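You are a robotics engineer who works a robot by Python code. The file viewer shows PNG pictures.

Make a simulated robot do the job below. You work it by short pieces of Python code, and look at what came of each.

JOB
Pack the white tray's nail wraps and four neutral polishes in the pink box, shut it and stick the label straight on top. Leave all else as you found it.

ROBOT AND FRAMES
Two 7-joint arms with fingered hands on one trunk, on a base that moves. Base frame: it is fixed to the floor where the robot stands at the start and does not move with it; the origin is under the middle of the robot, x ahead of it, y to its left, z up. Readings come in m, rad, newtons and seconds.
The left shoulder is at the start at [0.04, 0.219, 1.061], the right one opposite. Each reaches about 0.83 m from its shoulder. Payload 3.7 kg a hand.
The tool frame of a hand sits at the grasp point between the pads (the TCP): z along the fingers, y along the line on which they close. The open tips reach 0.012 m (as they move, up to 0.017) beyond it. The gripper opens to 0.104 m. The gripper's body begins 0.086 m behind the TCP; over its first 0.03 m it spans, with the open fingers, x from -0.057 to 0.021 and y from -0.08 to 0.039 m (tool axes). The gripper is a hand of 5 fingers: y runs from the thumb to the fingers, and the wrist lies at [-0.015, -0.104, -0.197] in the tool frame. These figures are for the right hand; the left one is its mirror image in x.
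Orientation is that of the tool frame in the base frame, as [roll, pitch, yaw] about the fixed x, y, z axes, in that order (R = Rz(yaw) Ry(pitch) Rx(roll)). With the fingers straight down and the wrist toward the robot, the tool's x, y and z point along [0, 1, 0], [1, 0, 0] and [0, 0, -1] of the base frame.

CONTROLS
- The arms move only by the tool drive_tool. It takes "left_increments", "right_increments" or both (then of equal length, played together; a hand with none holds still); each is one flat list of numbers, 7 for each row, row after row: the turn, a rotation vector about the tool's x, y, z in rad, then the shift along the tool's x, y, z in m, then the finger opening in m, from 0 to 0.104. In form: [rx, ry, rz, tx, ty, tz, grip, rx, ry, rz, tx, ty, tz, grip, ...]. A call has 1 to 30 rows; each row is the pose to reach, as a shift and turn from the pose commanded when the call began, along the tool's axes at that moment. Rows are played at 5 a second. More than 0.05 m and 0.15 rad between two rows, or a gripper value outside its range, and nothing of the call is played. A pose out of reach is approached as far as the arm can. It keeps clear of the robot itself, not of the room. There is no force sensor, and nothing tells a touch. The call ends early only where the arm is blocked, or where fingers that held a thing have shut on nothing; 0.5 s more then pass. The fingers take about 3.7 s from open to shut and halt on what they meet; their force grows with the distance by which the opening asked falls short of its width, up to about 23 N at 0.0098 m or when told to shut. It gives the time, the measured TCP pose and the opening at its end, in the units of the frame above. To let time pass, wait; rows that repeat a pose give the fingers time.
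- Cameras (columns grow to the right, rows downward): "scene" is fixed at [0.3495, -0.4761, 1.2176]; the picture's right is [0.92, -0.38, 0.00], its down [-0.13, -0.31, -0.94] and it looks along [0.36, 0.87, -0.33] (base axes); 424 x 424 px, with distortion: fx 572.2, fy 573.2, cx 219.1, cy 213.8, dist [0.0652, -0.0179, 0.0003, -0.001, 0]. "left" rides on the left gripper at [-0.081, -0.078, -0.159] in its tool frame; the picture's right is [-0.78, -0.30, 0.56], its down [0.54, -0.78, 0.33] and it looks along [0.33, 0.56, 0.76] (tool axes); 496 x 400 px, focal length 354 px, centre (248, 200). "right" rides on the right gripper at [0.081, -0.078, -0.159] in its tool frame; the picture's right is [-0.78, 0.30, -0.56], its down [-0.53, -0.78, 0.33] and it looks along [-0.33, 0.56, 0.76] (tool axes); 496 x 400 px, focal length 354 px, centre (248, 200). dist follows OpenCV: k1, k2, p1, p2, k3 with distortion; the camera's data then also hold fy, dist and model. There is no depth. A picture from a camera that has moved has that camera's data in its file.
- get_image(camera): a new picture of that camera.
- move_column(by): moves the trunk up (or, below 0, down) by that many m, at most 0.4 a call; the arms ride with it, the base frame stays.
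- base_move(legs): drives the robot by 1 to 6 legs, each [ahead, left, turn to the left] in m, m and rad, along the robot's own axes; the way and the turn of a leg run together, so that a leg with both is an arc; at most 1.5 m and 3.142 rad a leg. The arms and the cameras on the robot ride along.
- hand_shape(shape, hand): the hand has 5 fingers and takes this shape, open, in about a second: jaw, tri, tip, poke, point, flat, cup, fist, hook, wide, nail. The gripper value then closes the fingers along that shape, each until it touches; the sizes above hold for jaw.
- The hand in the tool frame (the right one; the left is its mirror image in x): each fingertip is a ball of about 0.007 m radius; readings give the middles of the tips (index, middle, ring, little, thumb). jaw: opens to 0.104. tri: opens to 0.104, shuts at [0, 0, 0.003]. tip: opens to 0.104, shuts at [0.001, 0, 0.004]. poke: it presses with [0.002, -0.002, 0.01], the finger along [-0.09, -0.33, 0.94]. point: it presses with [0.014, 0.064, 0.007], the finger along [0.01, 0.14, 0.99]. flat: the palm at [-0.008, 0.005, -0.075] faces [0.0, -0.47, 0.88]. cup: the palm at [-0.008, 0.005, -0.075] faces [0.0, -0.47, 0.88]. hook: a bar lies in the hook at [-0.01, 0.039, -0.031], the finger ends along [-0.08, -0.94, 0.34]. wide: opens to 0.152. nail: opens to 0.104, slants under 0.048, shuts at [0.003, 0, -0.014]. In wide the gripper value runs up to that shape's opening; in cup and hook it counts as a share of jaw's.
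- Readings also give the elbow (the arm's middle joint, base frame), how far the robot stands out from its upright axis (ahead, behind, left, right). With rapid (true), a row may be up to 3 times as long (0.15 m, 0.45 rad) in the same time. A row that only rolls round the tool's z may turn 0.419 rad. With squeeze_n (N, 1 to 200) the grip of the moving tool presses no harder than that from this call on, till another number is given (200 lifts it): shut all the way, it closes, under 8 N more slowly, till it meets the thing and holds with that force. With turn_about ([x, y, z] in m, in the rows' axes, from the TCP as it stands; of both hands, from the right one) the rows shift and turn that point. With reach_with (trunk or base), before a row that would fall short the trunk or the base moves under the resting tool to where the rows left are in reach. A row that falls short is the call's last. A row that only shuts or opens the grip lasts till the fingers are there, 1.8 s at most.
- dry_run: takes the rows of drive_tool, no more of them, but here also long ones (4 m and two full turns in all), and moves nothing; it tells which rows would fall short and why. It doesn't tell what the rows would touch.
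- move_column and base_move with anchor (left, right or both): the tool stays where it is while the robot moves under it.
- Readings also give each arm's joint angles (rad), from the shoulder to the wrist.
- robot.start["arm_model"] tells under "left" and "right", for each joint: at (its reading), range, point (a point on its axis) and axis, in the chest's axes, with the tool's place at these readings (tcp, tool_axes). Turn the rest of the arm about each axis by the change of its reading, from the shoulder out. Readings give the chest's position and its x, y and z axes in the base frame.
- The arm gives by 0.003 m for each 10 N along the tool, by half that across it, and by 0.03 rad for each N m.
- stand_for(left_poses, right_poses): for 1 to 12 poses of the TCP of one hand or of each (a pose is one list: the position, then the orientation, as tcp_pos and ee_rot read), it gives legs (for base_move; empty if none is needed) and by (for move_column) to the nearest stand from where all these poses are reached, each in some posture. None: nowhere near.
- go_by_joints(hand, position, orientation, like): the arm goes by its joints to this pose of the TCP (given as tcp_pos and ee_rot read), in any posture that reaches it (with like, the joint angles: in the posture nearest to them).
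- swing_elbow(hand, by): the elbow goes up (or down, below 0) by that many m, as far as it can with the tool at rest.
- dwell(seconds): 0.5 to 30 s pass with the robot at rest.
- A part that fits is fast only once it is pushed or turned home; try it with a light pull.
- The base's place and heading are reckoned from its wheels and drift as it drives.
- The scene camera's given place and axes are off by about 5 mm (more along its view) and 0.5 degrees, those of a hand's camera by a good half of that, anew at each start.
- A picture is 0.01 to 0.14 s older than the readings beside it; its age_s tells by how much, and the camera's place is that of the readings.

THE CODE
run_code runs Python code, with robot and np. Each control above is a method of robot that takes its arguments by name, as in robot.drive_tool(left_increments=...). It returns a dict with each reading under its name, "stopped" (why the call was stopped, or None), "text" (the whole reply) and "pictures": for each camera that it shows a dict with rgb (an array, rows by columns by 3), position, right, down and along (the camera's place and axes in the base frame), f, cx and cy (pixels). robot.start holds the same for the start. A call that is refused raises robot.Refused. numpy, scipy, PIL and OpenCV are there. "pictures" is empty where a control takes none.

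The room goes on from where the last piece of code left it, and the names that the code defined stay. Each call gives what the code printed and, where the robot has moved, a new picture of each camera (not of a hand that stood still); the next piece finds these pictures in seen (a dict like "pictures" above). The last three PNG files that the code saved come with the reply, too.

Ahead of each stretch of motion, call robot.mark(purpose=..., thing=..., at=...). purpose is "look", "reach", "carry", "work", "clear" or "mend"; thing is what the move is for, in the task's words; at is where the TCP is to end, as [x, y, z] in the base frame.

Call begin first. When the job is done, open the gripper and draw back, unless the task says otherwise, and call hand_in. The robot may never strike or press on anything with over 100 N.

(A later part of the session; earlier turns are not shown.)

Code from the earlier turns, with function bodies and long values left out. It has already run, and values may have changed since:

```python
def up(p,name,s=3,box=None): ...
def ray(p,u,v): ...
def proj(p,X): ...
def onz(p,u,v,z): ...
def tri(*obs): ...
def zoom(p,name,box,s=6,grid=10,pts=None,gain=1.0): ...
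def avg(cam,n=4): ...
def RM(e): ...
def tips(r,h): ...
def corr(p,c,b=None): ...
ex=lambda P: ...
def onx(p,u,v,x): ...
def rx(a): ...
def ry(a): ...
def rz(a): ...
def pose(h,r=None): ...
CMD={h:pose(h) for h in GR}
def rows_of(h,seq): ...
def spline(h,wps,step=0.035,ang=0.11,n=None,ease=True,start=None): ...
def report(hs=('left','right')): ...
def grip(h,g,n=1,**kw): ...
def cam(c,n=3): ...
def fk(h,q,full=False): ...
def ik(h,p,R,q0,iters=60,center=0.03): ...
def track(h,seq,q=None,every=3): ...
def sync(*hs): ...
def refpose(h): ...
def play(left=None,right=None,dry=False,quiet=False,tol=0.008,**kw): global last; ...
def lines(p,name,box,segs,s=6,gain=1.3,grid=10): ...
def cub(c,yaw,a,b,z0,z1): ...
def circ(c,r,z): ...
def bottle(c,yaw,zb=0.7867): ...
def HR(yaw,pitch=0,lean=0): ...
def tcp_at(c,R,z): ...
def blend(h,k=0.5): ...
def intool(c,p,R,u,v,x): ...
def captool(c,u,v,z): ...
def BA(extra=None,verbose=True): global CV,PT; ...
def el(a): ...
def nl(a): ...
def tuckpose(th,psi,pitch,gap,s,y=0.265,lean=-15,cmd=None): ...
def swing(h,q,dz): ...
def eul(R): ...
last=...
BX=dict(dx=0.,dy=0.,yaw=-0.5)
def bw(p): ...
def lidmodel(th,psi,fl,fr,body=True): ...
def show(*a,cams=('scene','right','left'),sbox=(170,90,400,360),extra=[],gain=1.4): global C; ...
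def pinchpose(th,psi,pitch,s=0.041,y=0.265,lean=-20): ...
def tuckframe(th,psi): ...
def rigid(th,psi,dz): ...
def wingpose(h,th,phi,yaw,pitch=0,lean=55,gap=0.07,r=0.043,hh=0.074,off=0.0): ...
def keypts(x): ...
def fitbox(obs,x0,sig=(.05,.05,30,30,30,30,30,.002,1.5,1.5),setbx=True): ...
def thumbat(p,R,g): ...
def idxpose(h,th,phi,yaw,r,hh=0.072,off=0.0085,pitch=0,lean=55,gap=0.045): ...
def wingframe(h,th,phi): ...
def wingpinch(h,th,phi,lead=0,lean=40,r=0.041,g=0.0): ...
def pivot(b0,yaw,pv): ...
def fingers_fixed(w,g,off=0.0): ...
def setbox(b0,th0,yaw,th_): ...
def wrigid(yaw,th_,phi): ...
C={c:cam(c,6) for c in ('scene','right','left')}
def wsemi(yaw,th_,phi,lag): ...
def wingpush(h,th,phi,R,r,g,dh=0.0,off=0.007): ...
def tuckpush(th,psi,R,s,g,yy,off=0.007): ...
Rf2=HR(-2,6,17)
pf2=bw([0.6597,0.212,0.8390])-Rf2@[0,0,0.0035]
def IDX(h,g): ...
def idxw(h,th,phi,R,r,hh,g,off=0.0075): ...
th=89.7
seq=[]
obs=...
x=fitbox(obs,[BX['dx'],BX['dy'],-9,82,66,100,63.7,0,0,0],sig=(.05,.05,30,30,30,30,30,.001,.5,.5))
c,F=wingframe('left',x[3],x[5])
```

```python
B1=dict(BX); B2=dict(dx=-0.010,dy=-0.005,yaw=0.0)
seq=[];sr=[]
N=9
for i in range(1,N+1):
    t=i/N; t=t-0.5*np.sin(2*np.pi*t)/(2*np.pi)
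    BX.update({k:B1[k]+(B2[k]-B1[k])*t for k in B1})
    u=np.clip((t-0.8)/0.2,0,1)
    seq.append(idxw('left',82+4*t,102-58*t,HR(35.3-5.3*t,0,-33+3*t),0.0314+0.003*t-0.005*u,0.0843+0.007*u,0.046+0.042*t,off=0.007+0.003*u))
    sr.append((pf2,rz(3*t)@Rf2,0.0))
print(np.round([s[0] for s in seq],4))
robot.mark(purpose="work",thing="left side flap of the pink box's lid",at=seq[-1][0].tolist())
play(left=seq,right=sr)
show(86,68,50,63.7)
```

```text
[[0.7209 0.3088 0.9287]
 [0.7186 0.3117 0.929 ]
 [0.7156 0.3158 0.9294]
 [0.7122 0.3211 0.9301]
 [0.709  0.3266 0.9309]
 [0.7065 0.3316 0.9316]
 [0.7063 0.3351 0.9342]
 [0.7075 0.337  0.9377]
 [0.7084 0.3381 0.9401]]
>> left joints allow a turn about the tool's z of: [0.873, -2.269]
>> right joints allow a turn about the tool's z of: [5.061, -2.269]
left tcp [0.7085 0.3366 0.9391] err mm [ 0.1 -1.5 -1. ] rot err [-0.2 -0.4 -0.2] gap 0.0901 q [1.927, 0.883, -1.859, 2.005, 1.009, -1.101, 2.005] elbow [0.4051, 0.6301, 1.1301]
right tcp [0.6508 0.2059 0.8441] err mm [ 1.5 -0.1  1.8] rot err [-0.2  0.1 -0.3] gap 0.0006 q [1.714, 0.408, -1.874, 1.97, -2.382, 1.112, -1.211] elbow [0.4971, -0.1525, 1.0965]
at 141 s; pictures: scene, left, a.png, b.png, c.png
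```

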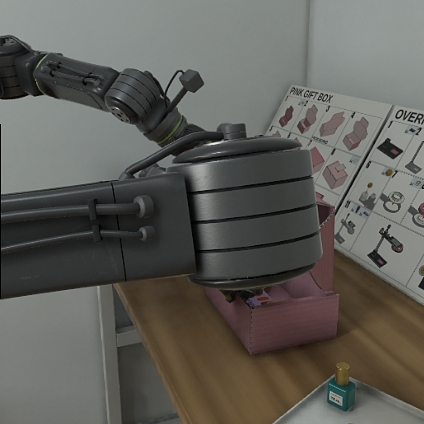

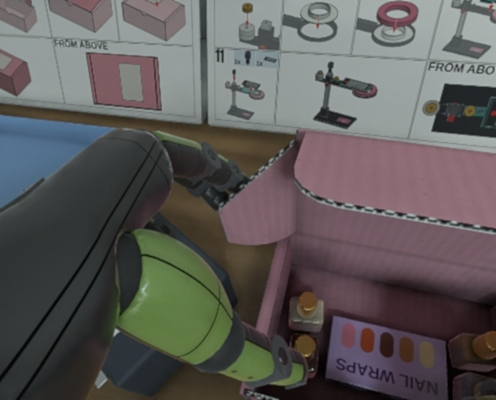

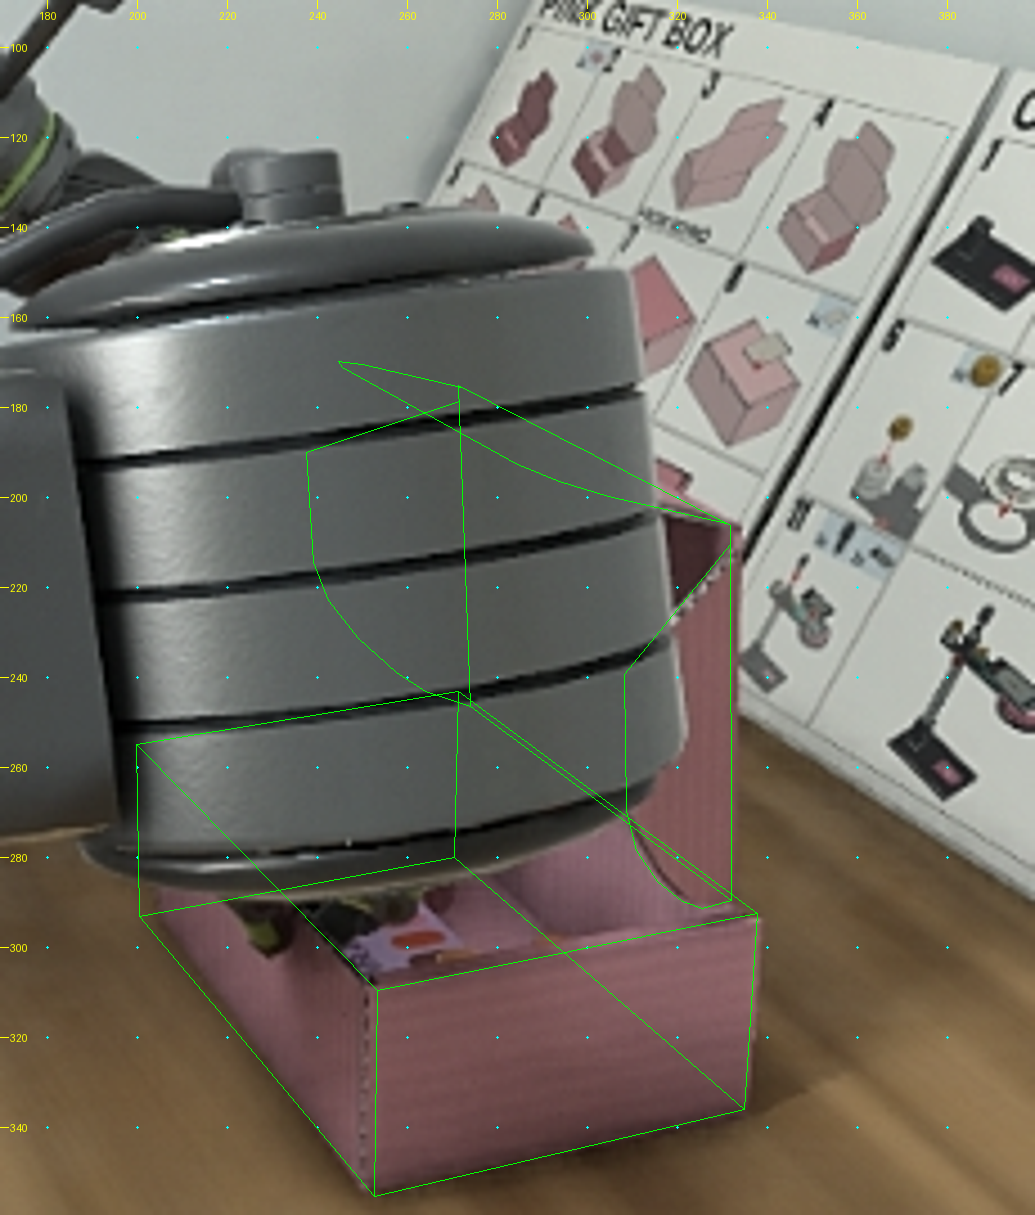

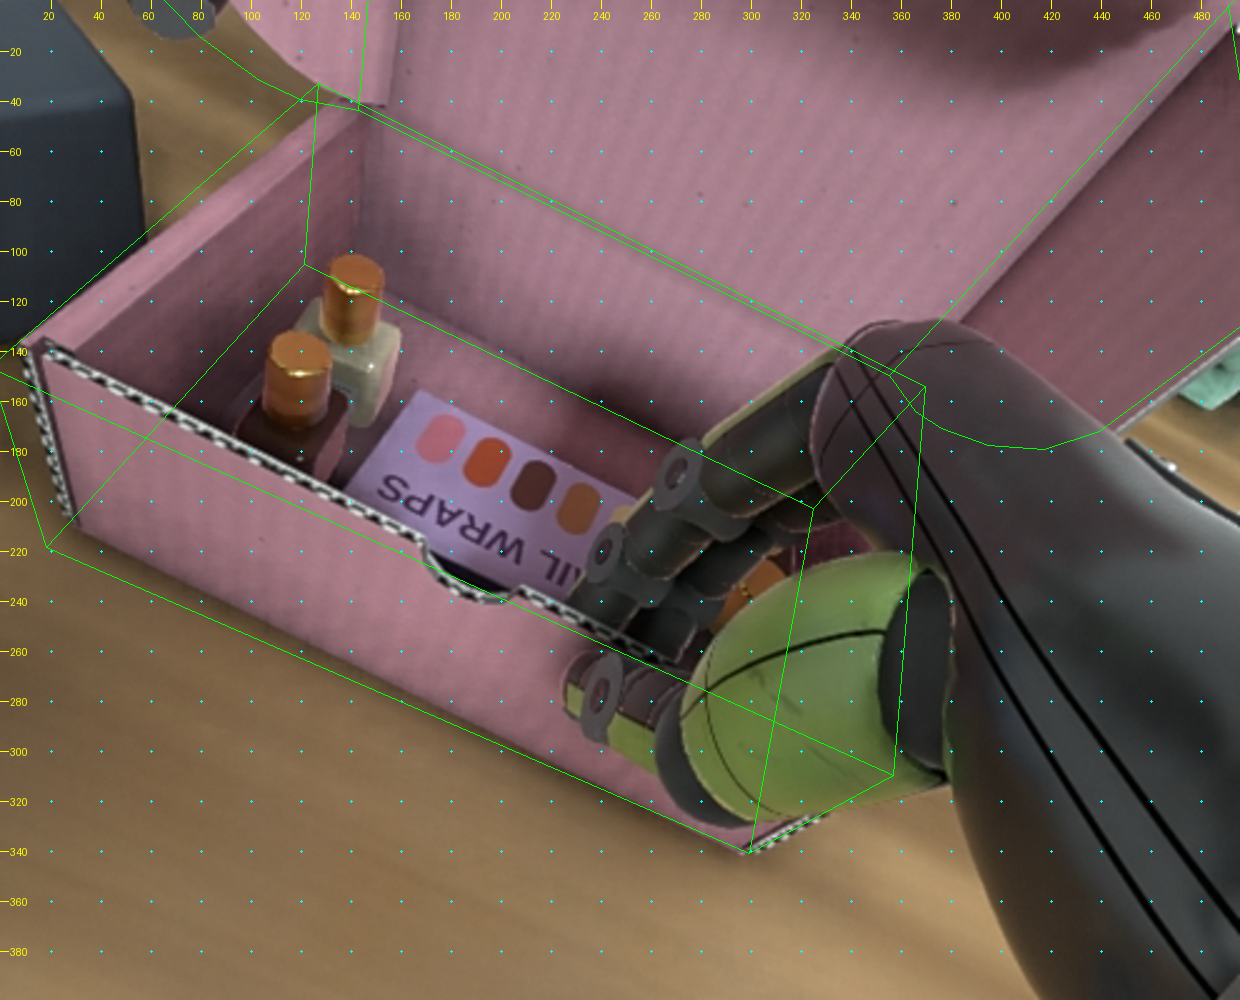

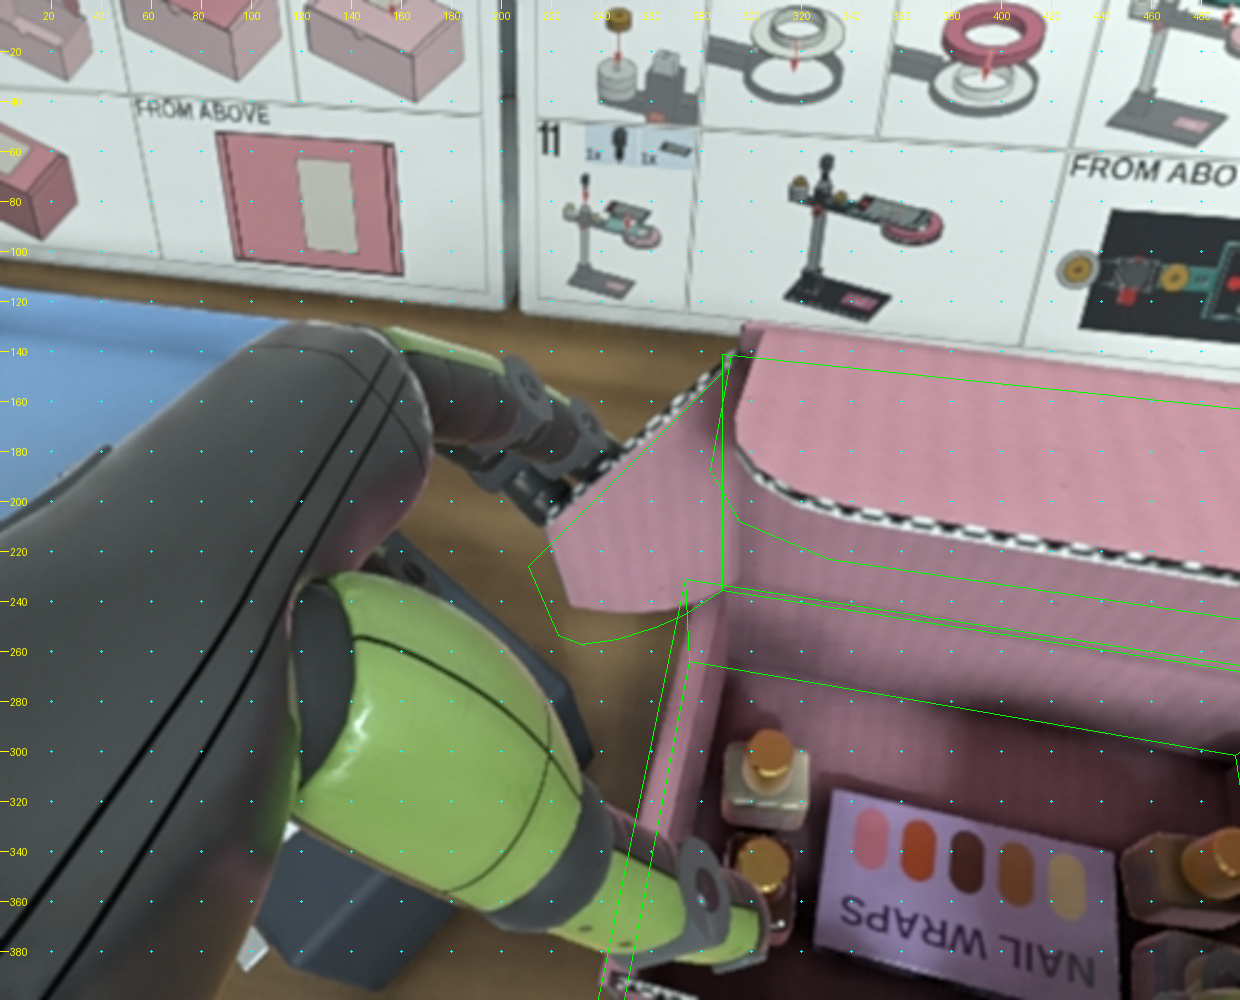

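```python
obs=[('right','FLt',(9,137)),('right','FLb',(27,208)),('right','nL',(169,216)),('right','nR',(208,236)),('right','FRb',(297,341)),
('left','cL',(296,129)),('left','wL2',(219,208)),('left','wL1',(228,241)),('left','FLt',(240,388)),('left','tL',(334,203)),
('scene','FRt',(250,309)),('scene','FRb',(250.5,355)),('scene','BRt',(338.5,293.5)),('scene','BRb',(336,337)),('scene','cR',(333.5,206))]
x=fitbox(obs,[BX['dx'],BX['dy'],-2,88,66,50,63.7,0,0,0],sig=(.05,.05,30,30,30,30,30,.001,.3,.3))
c,F=wingframe('left',x[3],x[5]); print('tips in wing frame',(tips(last,'left')-c)@F)
zoom(C['left'],'d.png',(70,30,180,130),9,grid=10,gain=1.2)
def HB(h,yaw,pitch,lean):
    sg=-1 if h=='right' else 1
    return rz(BX['yaw'])@HR(sg*yaw,pitch,-sg*lean)
plan=[(88,63,30,0,30,.09),(86,98,30,0,30,.09),(70,98,30,-5,30,.09),(50,98,29,-14,30,.09),(32,98,27,-22,30,.08),(32,98,27,-22,30,.05),(32,98,40,-5,27,.026),(23,98,40,-8,25,.03)]
for h in ('right','left'):
    seq=[idxw(h,th,ph,HB(h,yw,pt,ln),0.021,0.089,g) for th,ph,yw,pt,ln,g in plan]
    print(h); track(h,seq,every=1)
    print('cam',np.round([p+R@[0.081 if h=='right' else -0.081,-0.078,-0.159] for p,R,g in seq],3))
```

```text
{'dx': -0.0059, 'dy': -0.0078, 'yaw': -2.7638, 'th': 87.2171, 'psi': 67.8701, 'fl': 48.8648, 'fr': 63.7, 'dz': -0.0004, 'ra': -0.5953, 'rb': -0.2541}
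[-2.4  0.   0.6  1.4 -3.7 -1.9 -0.6 -1.   1.7  0.6  1.9  0.8 -0.6  0.8  1.6 -1.6  0.1  0.4  1.1  0.2  2.5  0.2  1.7  0.1  0.7 -0.   0.8  0.5  0.8
  0.3]
tips in wing frame [[ 0.0069  0.0391  0.0171]
 [ 0.0108  0.054   0.0088]
 [-0.0312  0.1116  0.0543]
 [-0.0274  0.1249  0.0547]
 [-0.0891  0.0759  0.0165]]
right
0 [ 1.81  0.47 -1.71  1.88 -2.19  1.36 -0.88] 0.0 elbow [ 0.49 -0.17  1.13] wrist [0.56 0.11 1.1 ]
1 [ 1.82  0.44 -1.73  1.89 -2.18  1.37 -0.83] 0.0 elbow [ 0.49 -0.16  1.13] wrist [0.55 0.13 1.1 ]
2 [ 1.82  0.47 -1.72  1.94 -2.11  1.36 -0.8 ] 0.0 elbow [ 0.49 -0.17  1.13] wrist [0.54 0.12 1.1 ]
3 [ 1.79  0.53 -1.69  1.97 -1.99  1.3  -0.83] 0.0 elbow [ 0.48 -0.18  1.12] wrist [0.54 0.1  1.1 ]
4 [ 1.73  0.58 -1.67  1.94 -1.89  1.22 -0.92] 0.0 elbow [ 0.47 -0.2   1.1 ] wrist [0.56 0.08 1.09]
5 [ 1.71  0.59 -1.67  1.9  -1.9   1.2  -0.97] 0.0 elbow [ 0.47 -0.2   1.1 ] wrist [0.57 0.07 1.08]
6 [ 1.78  0.4  -1.81  1.95 -2.15  1.47 -0.59] 0.0 elbow [ 0.5  -0.15  1.12] wrist [0.53 0.14 1.06]
7 [ 1.77  0.4  -1.82  1.93 -2.1   1.44 -0.61] 0.0 elbow [ 0.5  -0.15  1.12] wrist [0.54 0.14 1.05]
cam [[0.638 0.185 1.117]
 [0.629 0.197 1.115]
 [0.619 0.19  1.115]
 [0.622 0.173 1.108]
 [0.637 0.154 1.091]
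 [0.649 0.147 1.085]
 [0.623 0.194 1.065]
 [0.629 0.194 1.056]]
left
0 [ 1.87  0.85 -1.81  1.96  1.01 -1.08  1.95] 0.0 elbow [0.42 0.62 1.12] wrist [0.57 0.37 1.1 ]
1 [ 1.84  0.84 -1.76  2.    0.99 -1.13  1.99] 0.0 elbow [0.42 0.62 1.12] wrist [0.56 0.36 1.1 ]
2 [ 1.81  0.88 -1.72  2.04  1.07 -1.16  1.97] 0.0 elbow [0.41 0.63 1.11] wrist [0.55 0.37 1.1 ]
3 [ 1.78  0.93 -1.69  2.03  1.24 -1.14  1.89] 0.0 elbow [0.4  0.64 1.1 ] wrist [0.56 0.39 1.1 ]
4 [ 1.72  0.95 -1.67  1.95  1.39 -1.1   1.75] 0.0 elbow [0.4  0.64 1.09] wrist [0.58 0.41 1.09]
5 [ 1.68  0.94 -1.65  1.9   1.39 -1.1   1.7 ] 0.0 elbow [0.4  0.64 1.08] wrist [0.59 0.41 1.08]
6 [ 1.69  0.85 -1.72  2.08  0.91 -1.31  2.18] 0.0 elbow [0.43 0.62 1.08] wrist [0.54 0.35 1.06]
7 [ 1.65  0.84 -1.7   2.05  0.96 -1.32  2.14] 0.0 elbow [0.43 0.62 1.08] wrist [0.55 0.35 1.05]
cam [[0.643 0.296 1.117]
 [0.633 0.284 1.115]
 [0.624 0.293 1.115]
 [0.628 0.309 1.108]
 [0.645 0.327 1.091]
 [0.658 0.333 1.085]
 [0.627 0.288 1.065]
 [0.634 0.288 1.056]]
at 141 s; pictures: d.png
```

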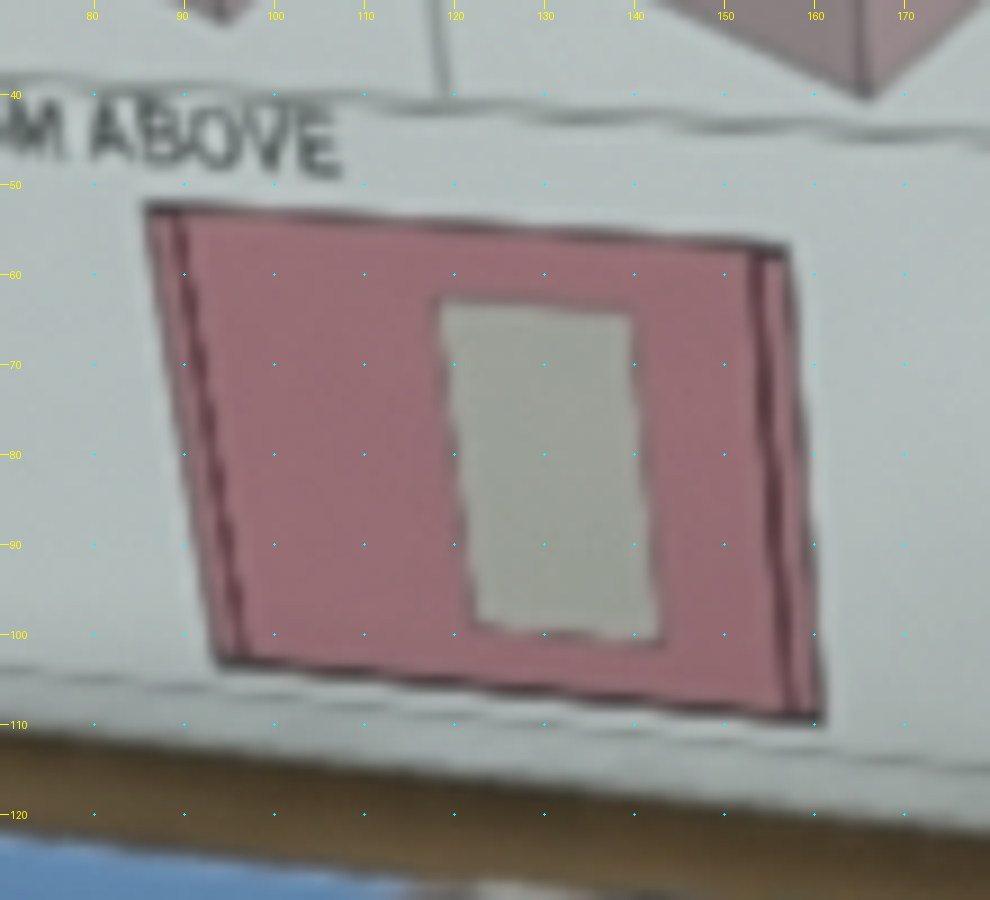

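```python
th=87.2
def byidx(h,pi,R,g): return (np.array(pi)-R@IDX(h,g),R,g)
eR=idxw('right',th,63.7,HB('right',30,0,30),0.0245,0.086,0.09,off=0.0125)
eL=idxw('left',th,49,HB('left',30,0,30),0.029,0.092,0.09,off=0.0115)
robot.mark(purpose="reach",thing="side flaps of the pink box's lid",at=eR[0].tolist())
p0,R0=CMD['right']
w=[(p0+[0,0,0.028],R0,0.024),
   byidx('right',[0.678,0.175,0.905],HB('right',8,4,21),0.04),
   byidx('right',[0.70,0.115,0.928],HB('right',20,1,27),0.07),
   byidx('right',[0.73,0.103,0.935],HB('right',27,0,29),0.085),eR]
sr=[(p0,R0,0.018)]+spline('right',w,step=0.022,start=(p0,R0,0.018))
mL=idxw('left',th,49,HB('left',31,0,30),0.038,0.0915,0.09,off=0.0115)
sl=spline('left',[mL,eL],n=6)
print(len(sr)); print(np.round([p+R@IDX('right',g) for p,R,g in sr],3))
K=keypts([BX['dx'],BX['dy'],BX['yaw'],th,68,49,63.7,0,0,0]); print(K['wR1'],K['wR2'],K['tR'])
play(left=sl,right=sr)
show(th,68,49,63.7)
```

```text
14
[[0.665 0.216 0.843]
 [0.666 0.216 0.853]
 [0.667 0.216 0.865]
 [0.67  0.214 0.878]
 [0.674 0.197 0.893]
 [0.678 0.174 0.906]
 [0.684 0.152 0.915]
 [0.691 0.13  0.922]
 [0.699 0.116 0.928]
 [0.714 0.108 0.933]
 [0.73  0.103 0.935]
 [0.74  0.107 0.936]
 [0.748 0.116 0.936]
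 [0.755 0.125 0.936]]
[0.721  0.1232 0.9034] [0.7189 0.1233 0.9463] [0.7144 0.1753 0.9959]
>> left joints allow a turn about the tool's z of: [0.873, -1.92]
>> right joints allow a turn about the tool's z of: [4.538, -2.967]
left tcp [0.718  0.3343 0.9416] err mm [ 0.9 -0.2  0.4] rot err [ 0.1 -0.1 -0.3] gap 0.092 q [1.918, 0.873, -1.852, 1.958, 1.04, -1.056, 1.925] elbow [0.4079, 0.6269, 1.1289]
right tcp [0.7045 0.1444 0.9356] err mm [-1.6 -0.7  0.5] rot err [-0.1  0.2  0.2] gap 0.0881 q [1.819, 0.501, -1.733, 1.908, -2.189, 1.346, -0.874] elbow [0.48, -0.1786, 1.1277]
at 144 s; pictures: scene, right, left, a.png, b.png, c.png
```

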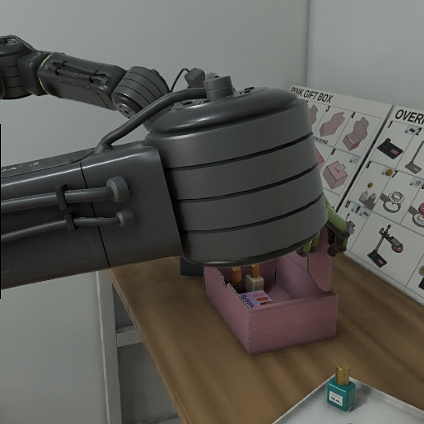

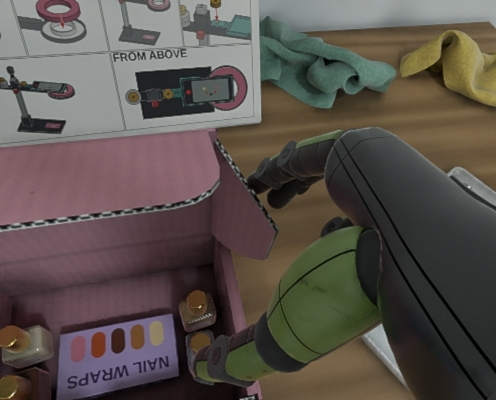

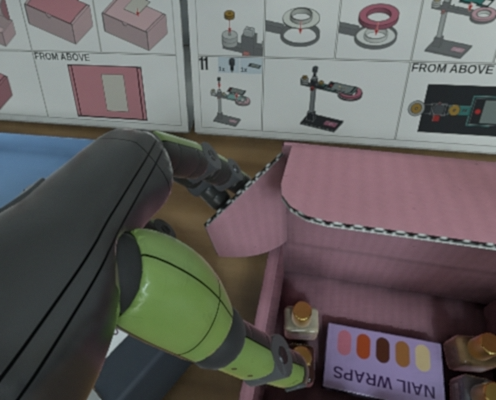

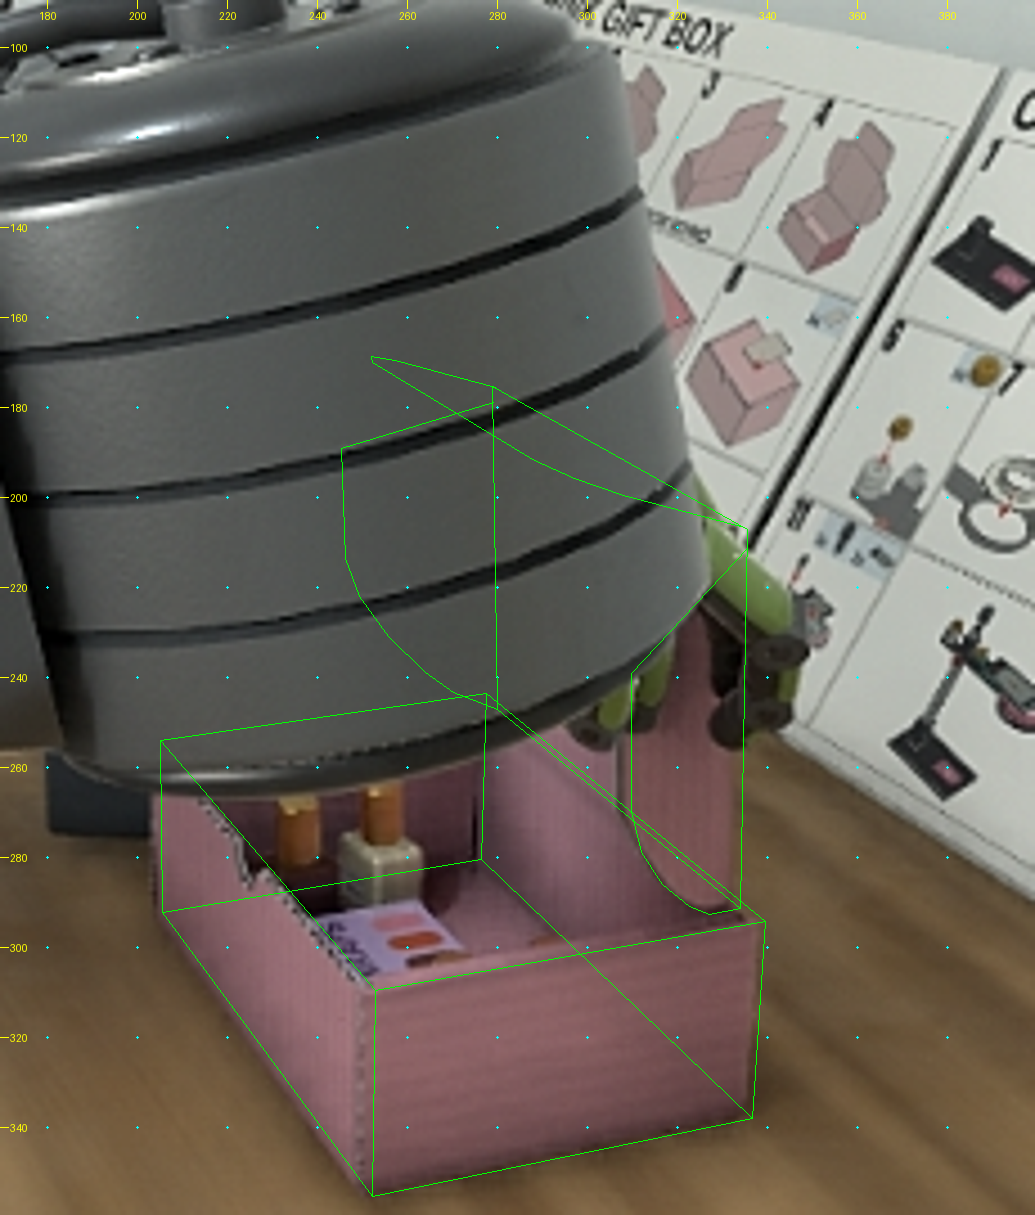

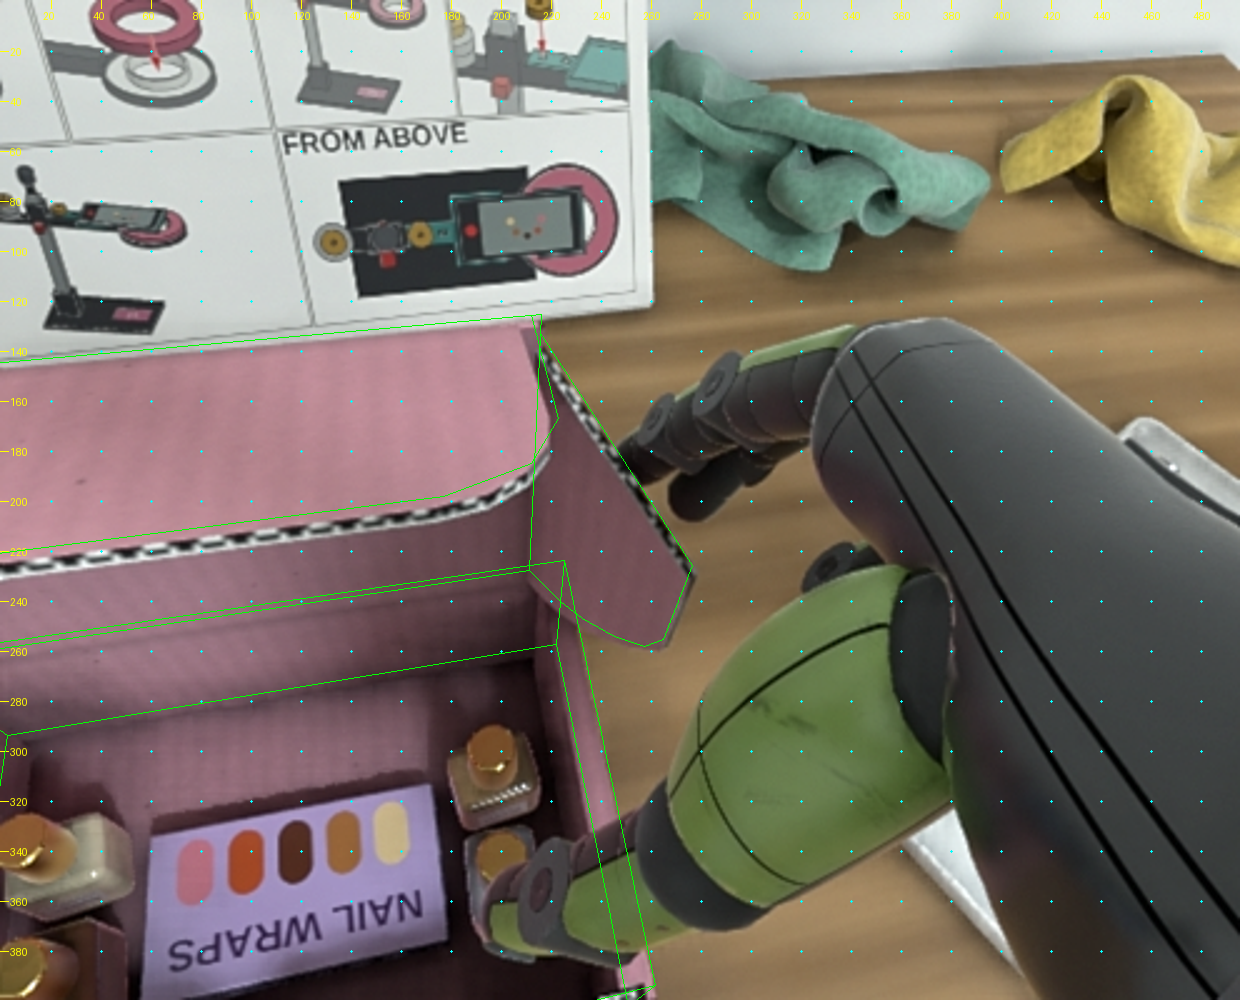

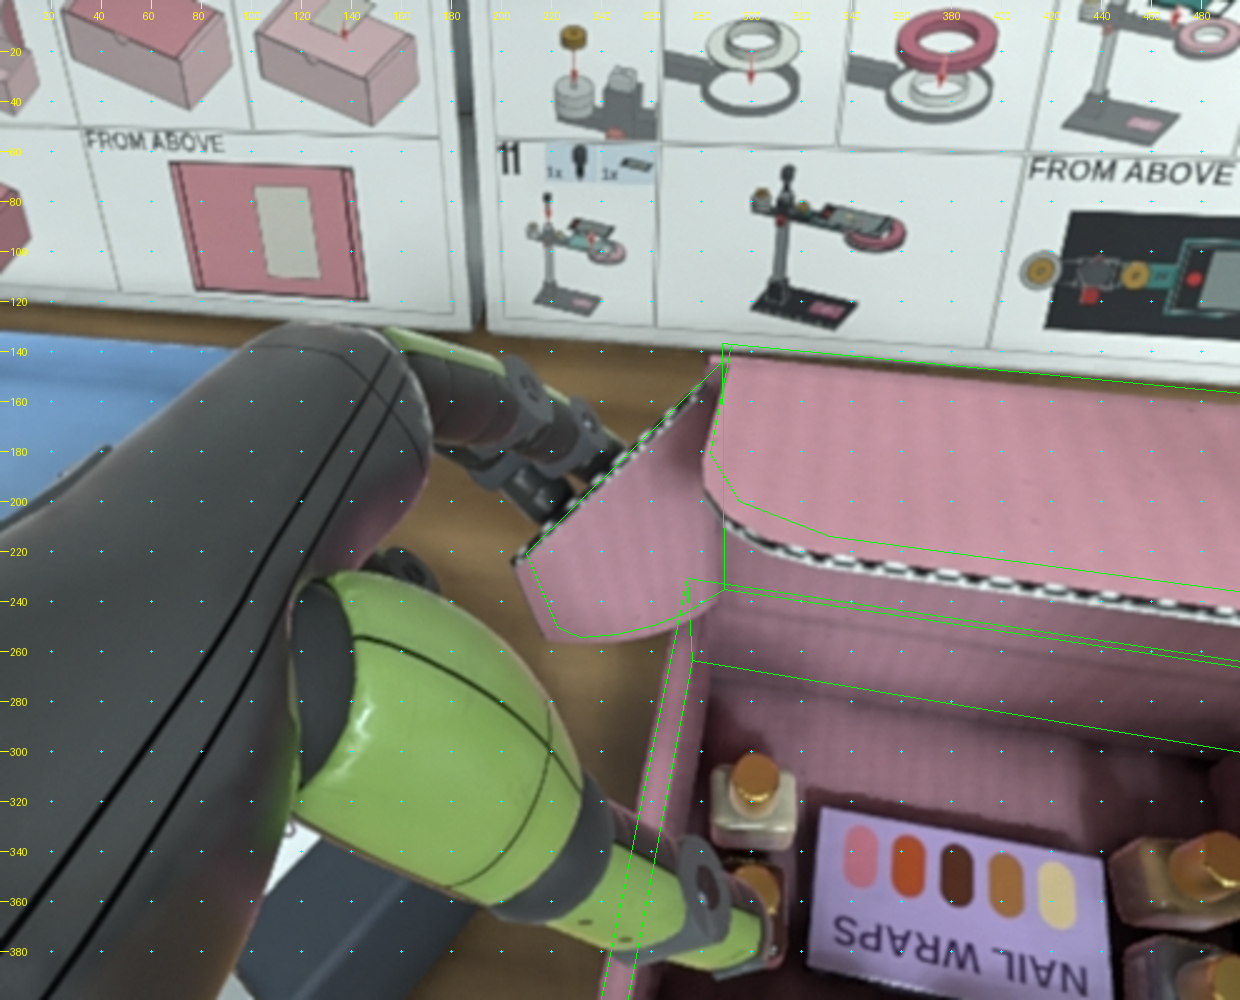

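```python
obs=[('right','cR',(215,128)),('right','wR2',(277,229)),('right','wR1',(266,257)),('right','FRt',(260,396)),('right','tR',(174,204)),
('left','cL',(284,142)),('left','wL2',(205,224)),('left','wL1',(219,254)),('left','tL',(327,224))]
x=fitbox(obs,[BX['dx'],BX['dy'],BX['yaw'],87.2,68,49,63.7,0,0,0],sig=(.05,.05,30,30,30,30,30,.001,.2,.2))
for h,k in (('left',5),('right',6)):
    c,F=wingframe(h,x[3],x[k]); print(h,'tips in wing frame',((tips(last,h)-c)@F)[:2])
th=86.5
sl=[];sr=[]
for t in (0.0,0.12,0.28,0.45,0.62,0.78,0.9,1.0):
    off=0.008-0.003*t
    sl.append(idxw('left',th,49+49*t,HB('left',30,0,30),0.029-0.005*t,0.092,0.09,off=off))
    sr.append(idxw('right',th,63.5+36.5*t,HB('right',30,0,30),0.0245-0.004*t,0.086,0.09,off=off))
robot.mark(purpose="work",thing="side flaps of the pink box's lid",at=sr[-1][0].tolist())
play(left=sl,right=sr)
show(th,70,98,100)
for h,k in (('left',98),('right',100)):
    c,F=wingframe(h,th,k); print(h,'tips in wing frame',((tips(last,h)-c)@F)[:2], last[h+'_fingertips'][0])
```

```text
{'dx': -0.0078, 'dy': -0.0067, 'yaw': -2.3527, 'th': 86.629, 'psi': 67.9441, 'fl': 47.5745, 'fr': 62.5343, 'dz': 0.0003, 'ra': -0.0681, 'rb': -0.0397}
[-1.2  0.6  0.1 -0.6 -0.7 -0.   1.4 -0.1  0.6  1.3  0.4 -0.1 -0.   1.  -0.6 -0.6  0.1 -1.5]
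left tips in wing frame [[0.0126 0.0247 0.0188]
 [0.0166 0.0389 0.0104]]
right tips in wing frame [[ 0.0136 -0.025   0.0133]
 [ 0.022  -0.0379  0.0041]]
>> left joints allow a turn about the tool's z of: [1.047, -1.745]
>> right joints allow a turn about the tool's z of: [4.538, -2.967]
left tcp [0.7027 0.3114 0.9416] err mm [0.5 1.4 1.3] rot err [ 0.1 -0.1  0.1] gap 0.0919 q [1.932, 0.826, -1.855, 2.014, 1.011, -1.112, 2.035] elbow [0.4138, 0.6195, 1.1357]
right tcp [0.6996 0.1657 0.9346] err mm [-0.5 -1.3  0.1] rot err [-0.3  0.1 -0.4] gap 0.0877 q [1.817, 0.433, -1.724, 1.887, -2.187, 1.379, -0.836] elbow [0.4857, -0.1571, 1.1279]
left tips in wing frame [[0.0084 0.0229 0.0185]
 [0.02   0.0296 0.0115]] [-0.0071, 0.0531, 0.004]
right tips in wing frame [[ 0.0084 -0.0205  0.0129]
 [ 0.0209 -0.026   0.0036]] [0.0081, 0.0528, 0.0026]
at 147 s; pictures: scene, right, left, a.png, b.png, c.png
```

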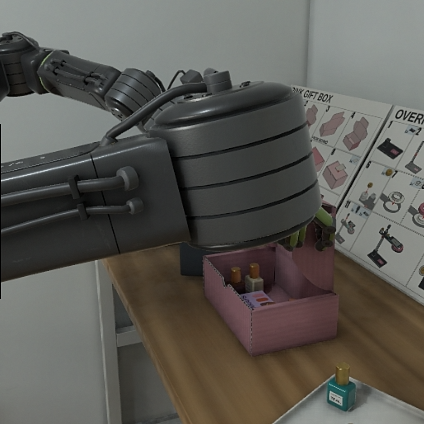

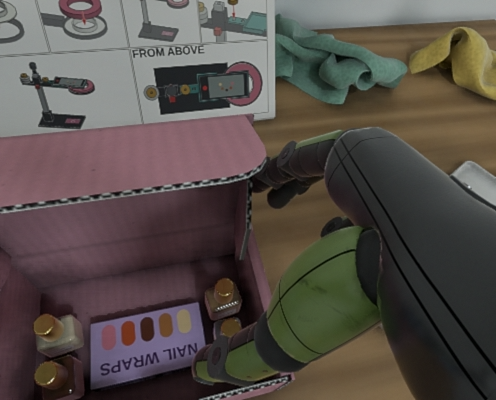

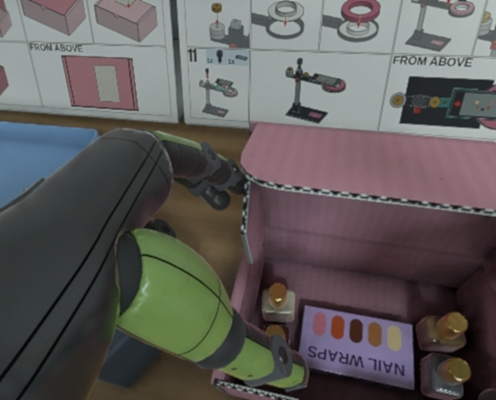

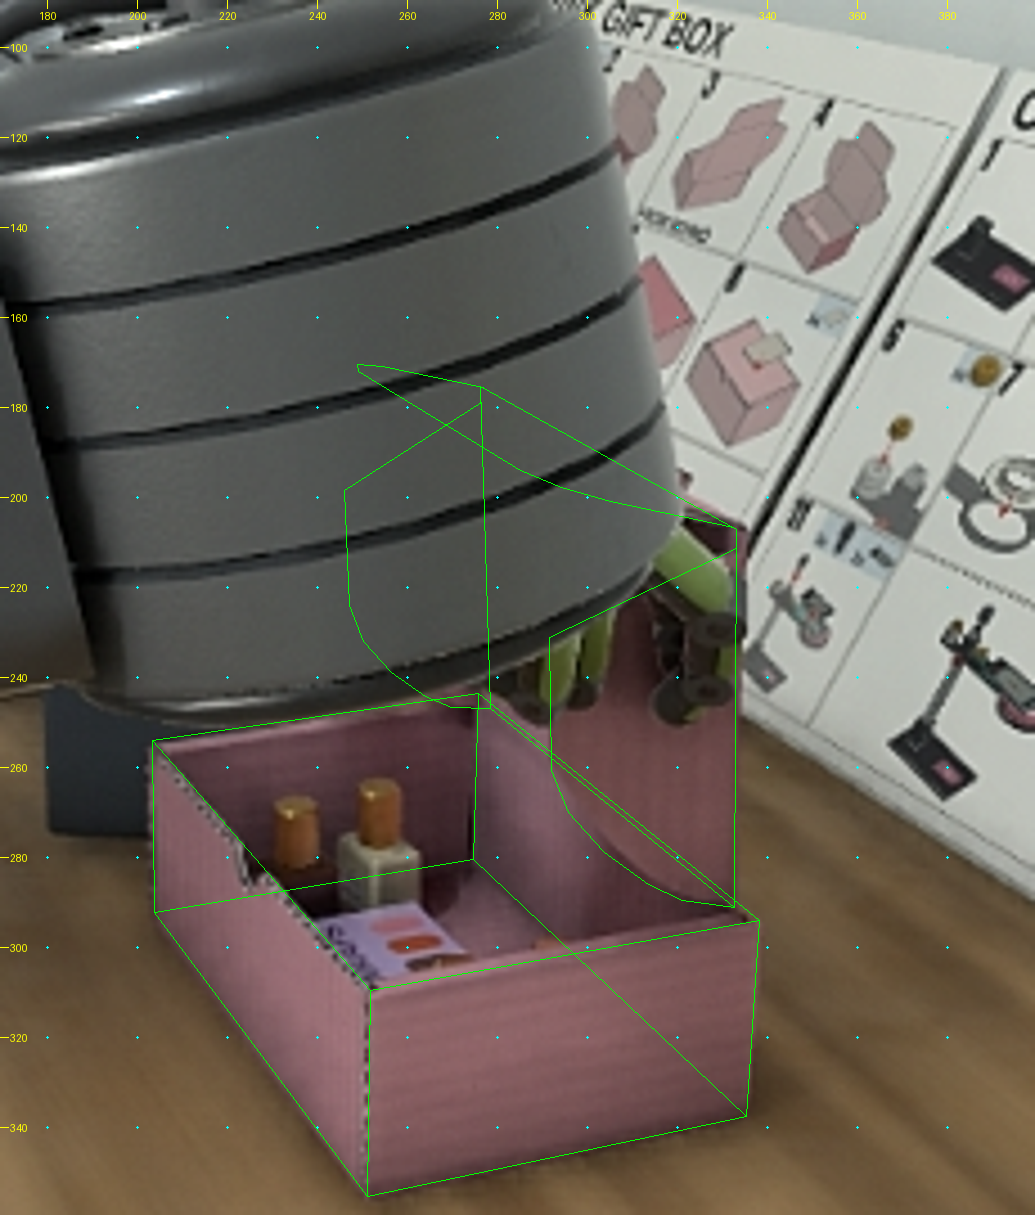

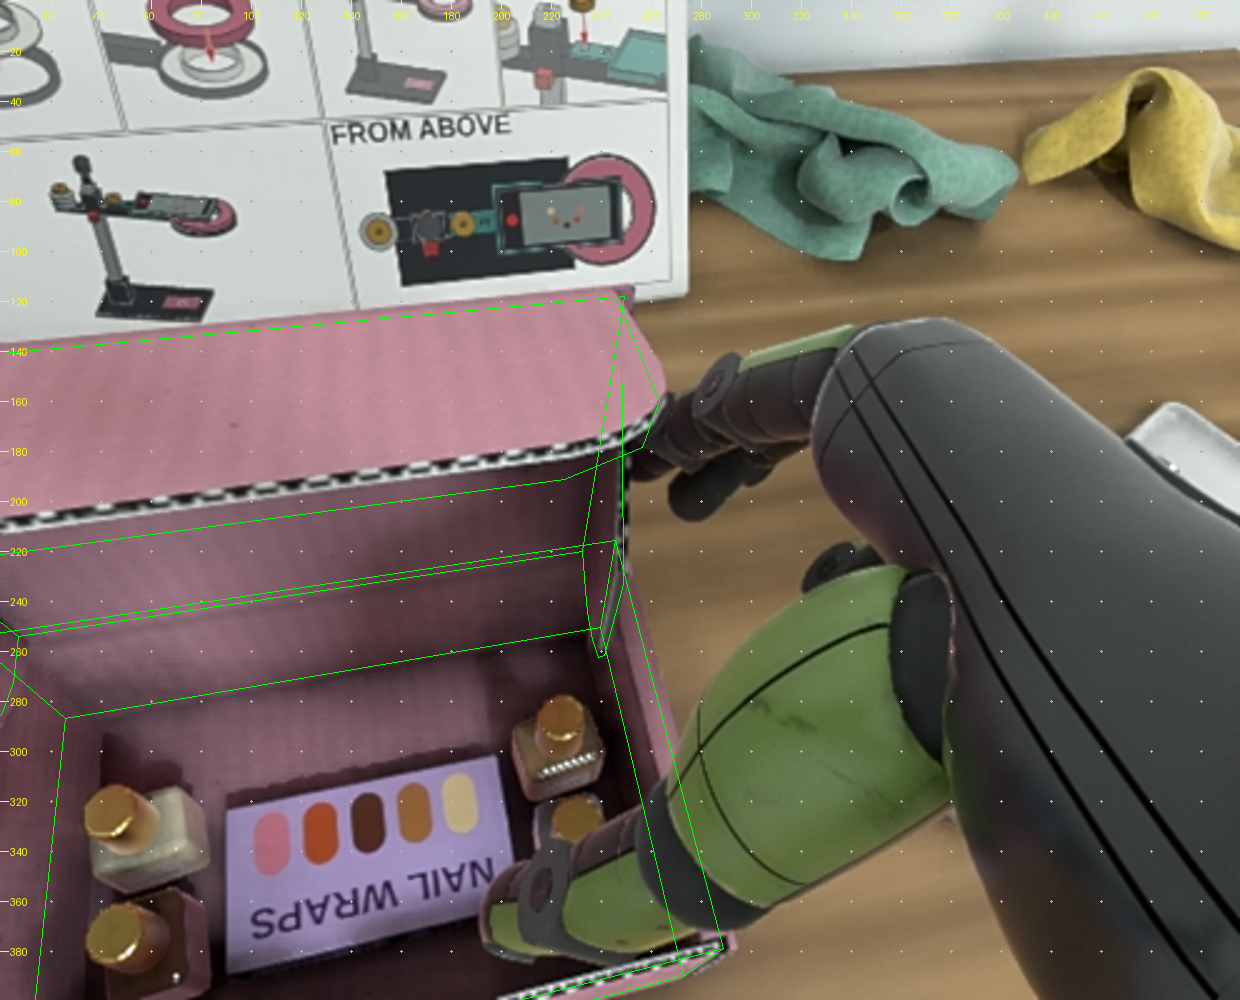

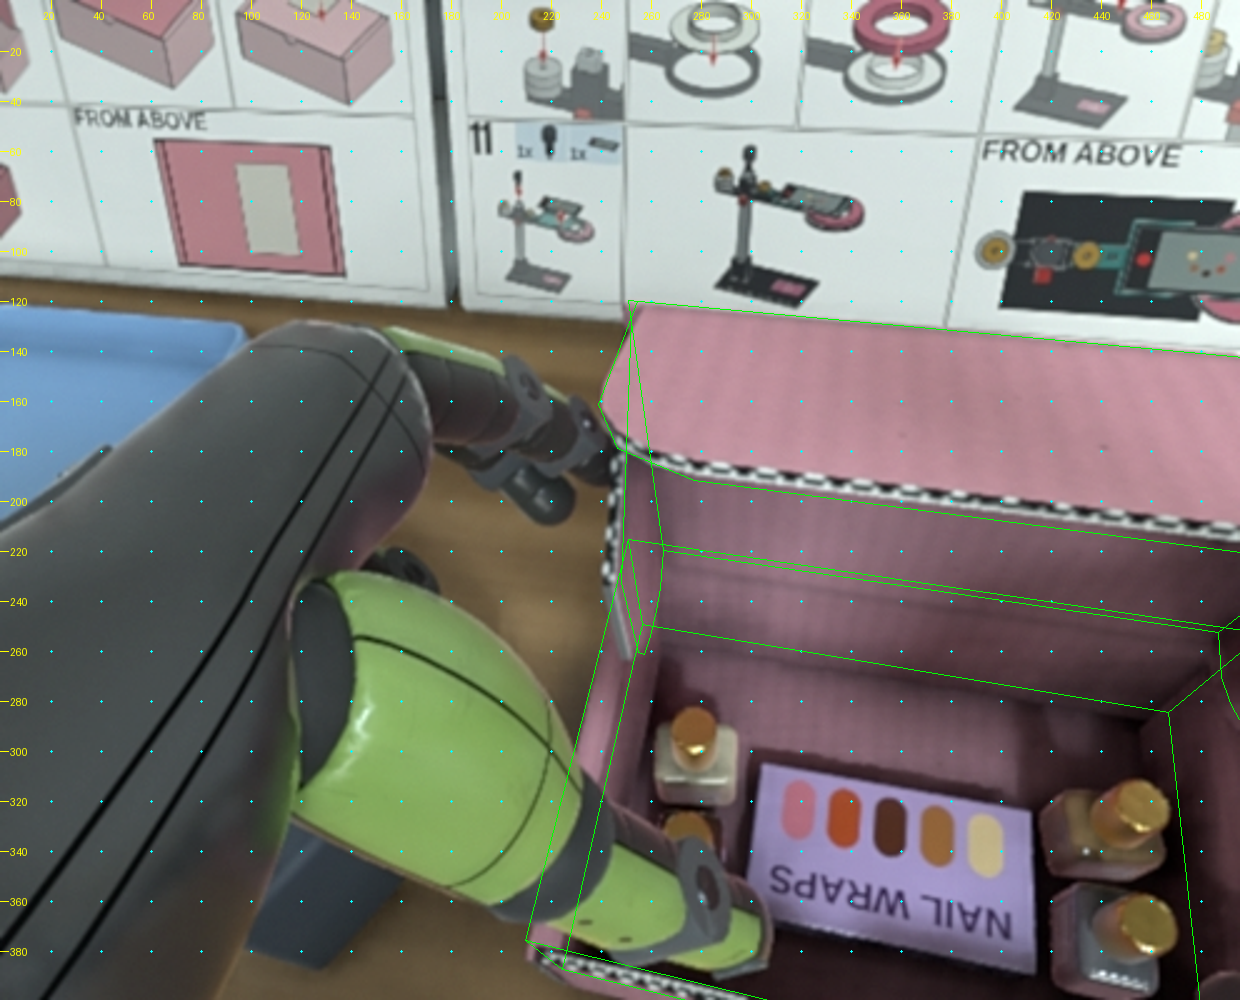

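```python
sl=[];sr=[]
N=11
for i in range(1,N+1):
    t=i/N; t=t-0.6*np.sin(2*np.pi*t)/(2*np.pi)
    a=86.5+(33-86.5)*t
    sl.append(idxw('left',a,98,HB('left',30-2*t,-20*t,30),0.024,0.092,0.09,off=0.005))
    sr.append(idxw('right',a,100,HB('right',30-2*t,-20*t,30),0.0205,0.086,0.09,off=0.005))
robot.mark(purpose="work",thing="lid of the pink box",at=sr[-1][0].tolist())
play(left=sl,right=sr)
th=33
show(th,68,96,100,sbox=(170,150,400,380))
for h,k in (('left',98),('right',100)):
    c,F=wingframe(h,th,k); print(h,'tips in wing frame',((tips(last,h)-c)@F)[:2], last[h+'_fingertips'][0])
```

```text
>> left joints allow a turn about the tool's z of: [0.873, -2.269]
>> right joints allow a turn about the tool's z of: [6.283, -3.316]
left tcp [0.6447 0.315  0.8986] err mm [ 0.9 -0.5  1.2] rot err [ 0.2 -0.2 -0.2] gap 0.0925 q [1.883, 0.937, -1.855, 2.03, 1.356, -1.037, 1.88] elbow [0.3978, 0.6407, 1.1157]
right tcp [0.6459 0.1649 0.8964] err mm [ 1.3 -1.3 -0.6] rot err [-0.1  0.3 -0.1] gap 0.0874 q [1.728, 0.562, -1.66, 1.948, -1.929, 1.251, -0.888] elbow [0.4769, -0.1956, 1.1028]
left tips in wing frame [[0.0033 0.0238 0.0192]
 [0.0173 0.0324 0.0217]] [-0.0086, 0.0501, 0.005]
right tips in wing frame [[ 0.0065 -0.0206  0.0107]
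 [ 0.0201 -0.0303  0.0136]] [0.0086, 0.0518, 0.0041]
at 149 s; pictures: scene, right, left, a.png, b.png, c.png
```

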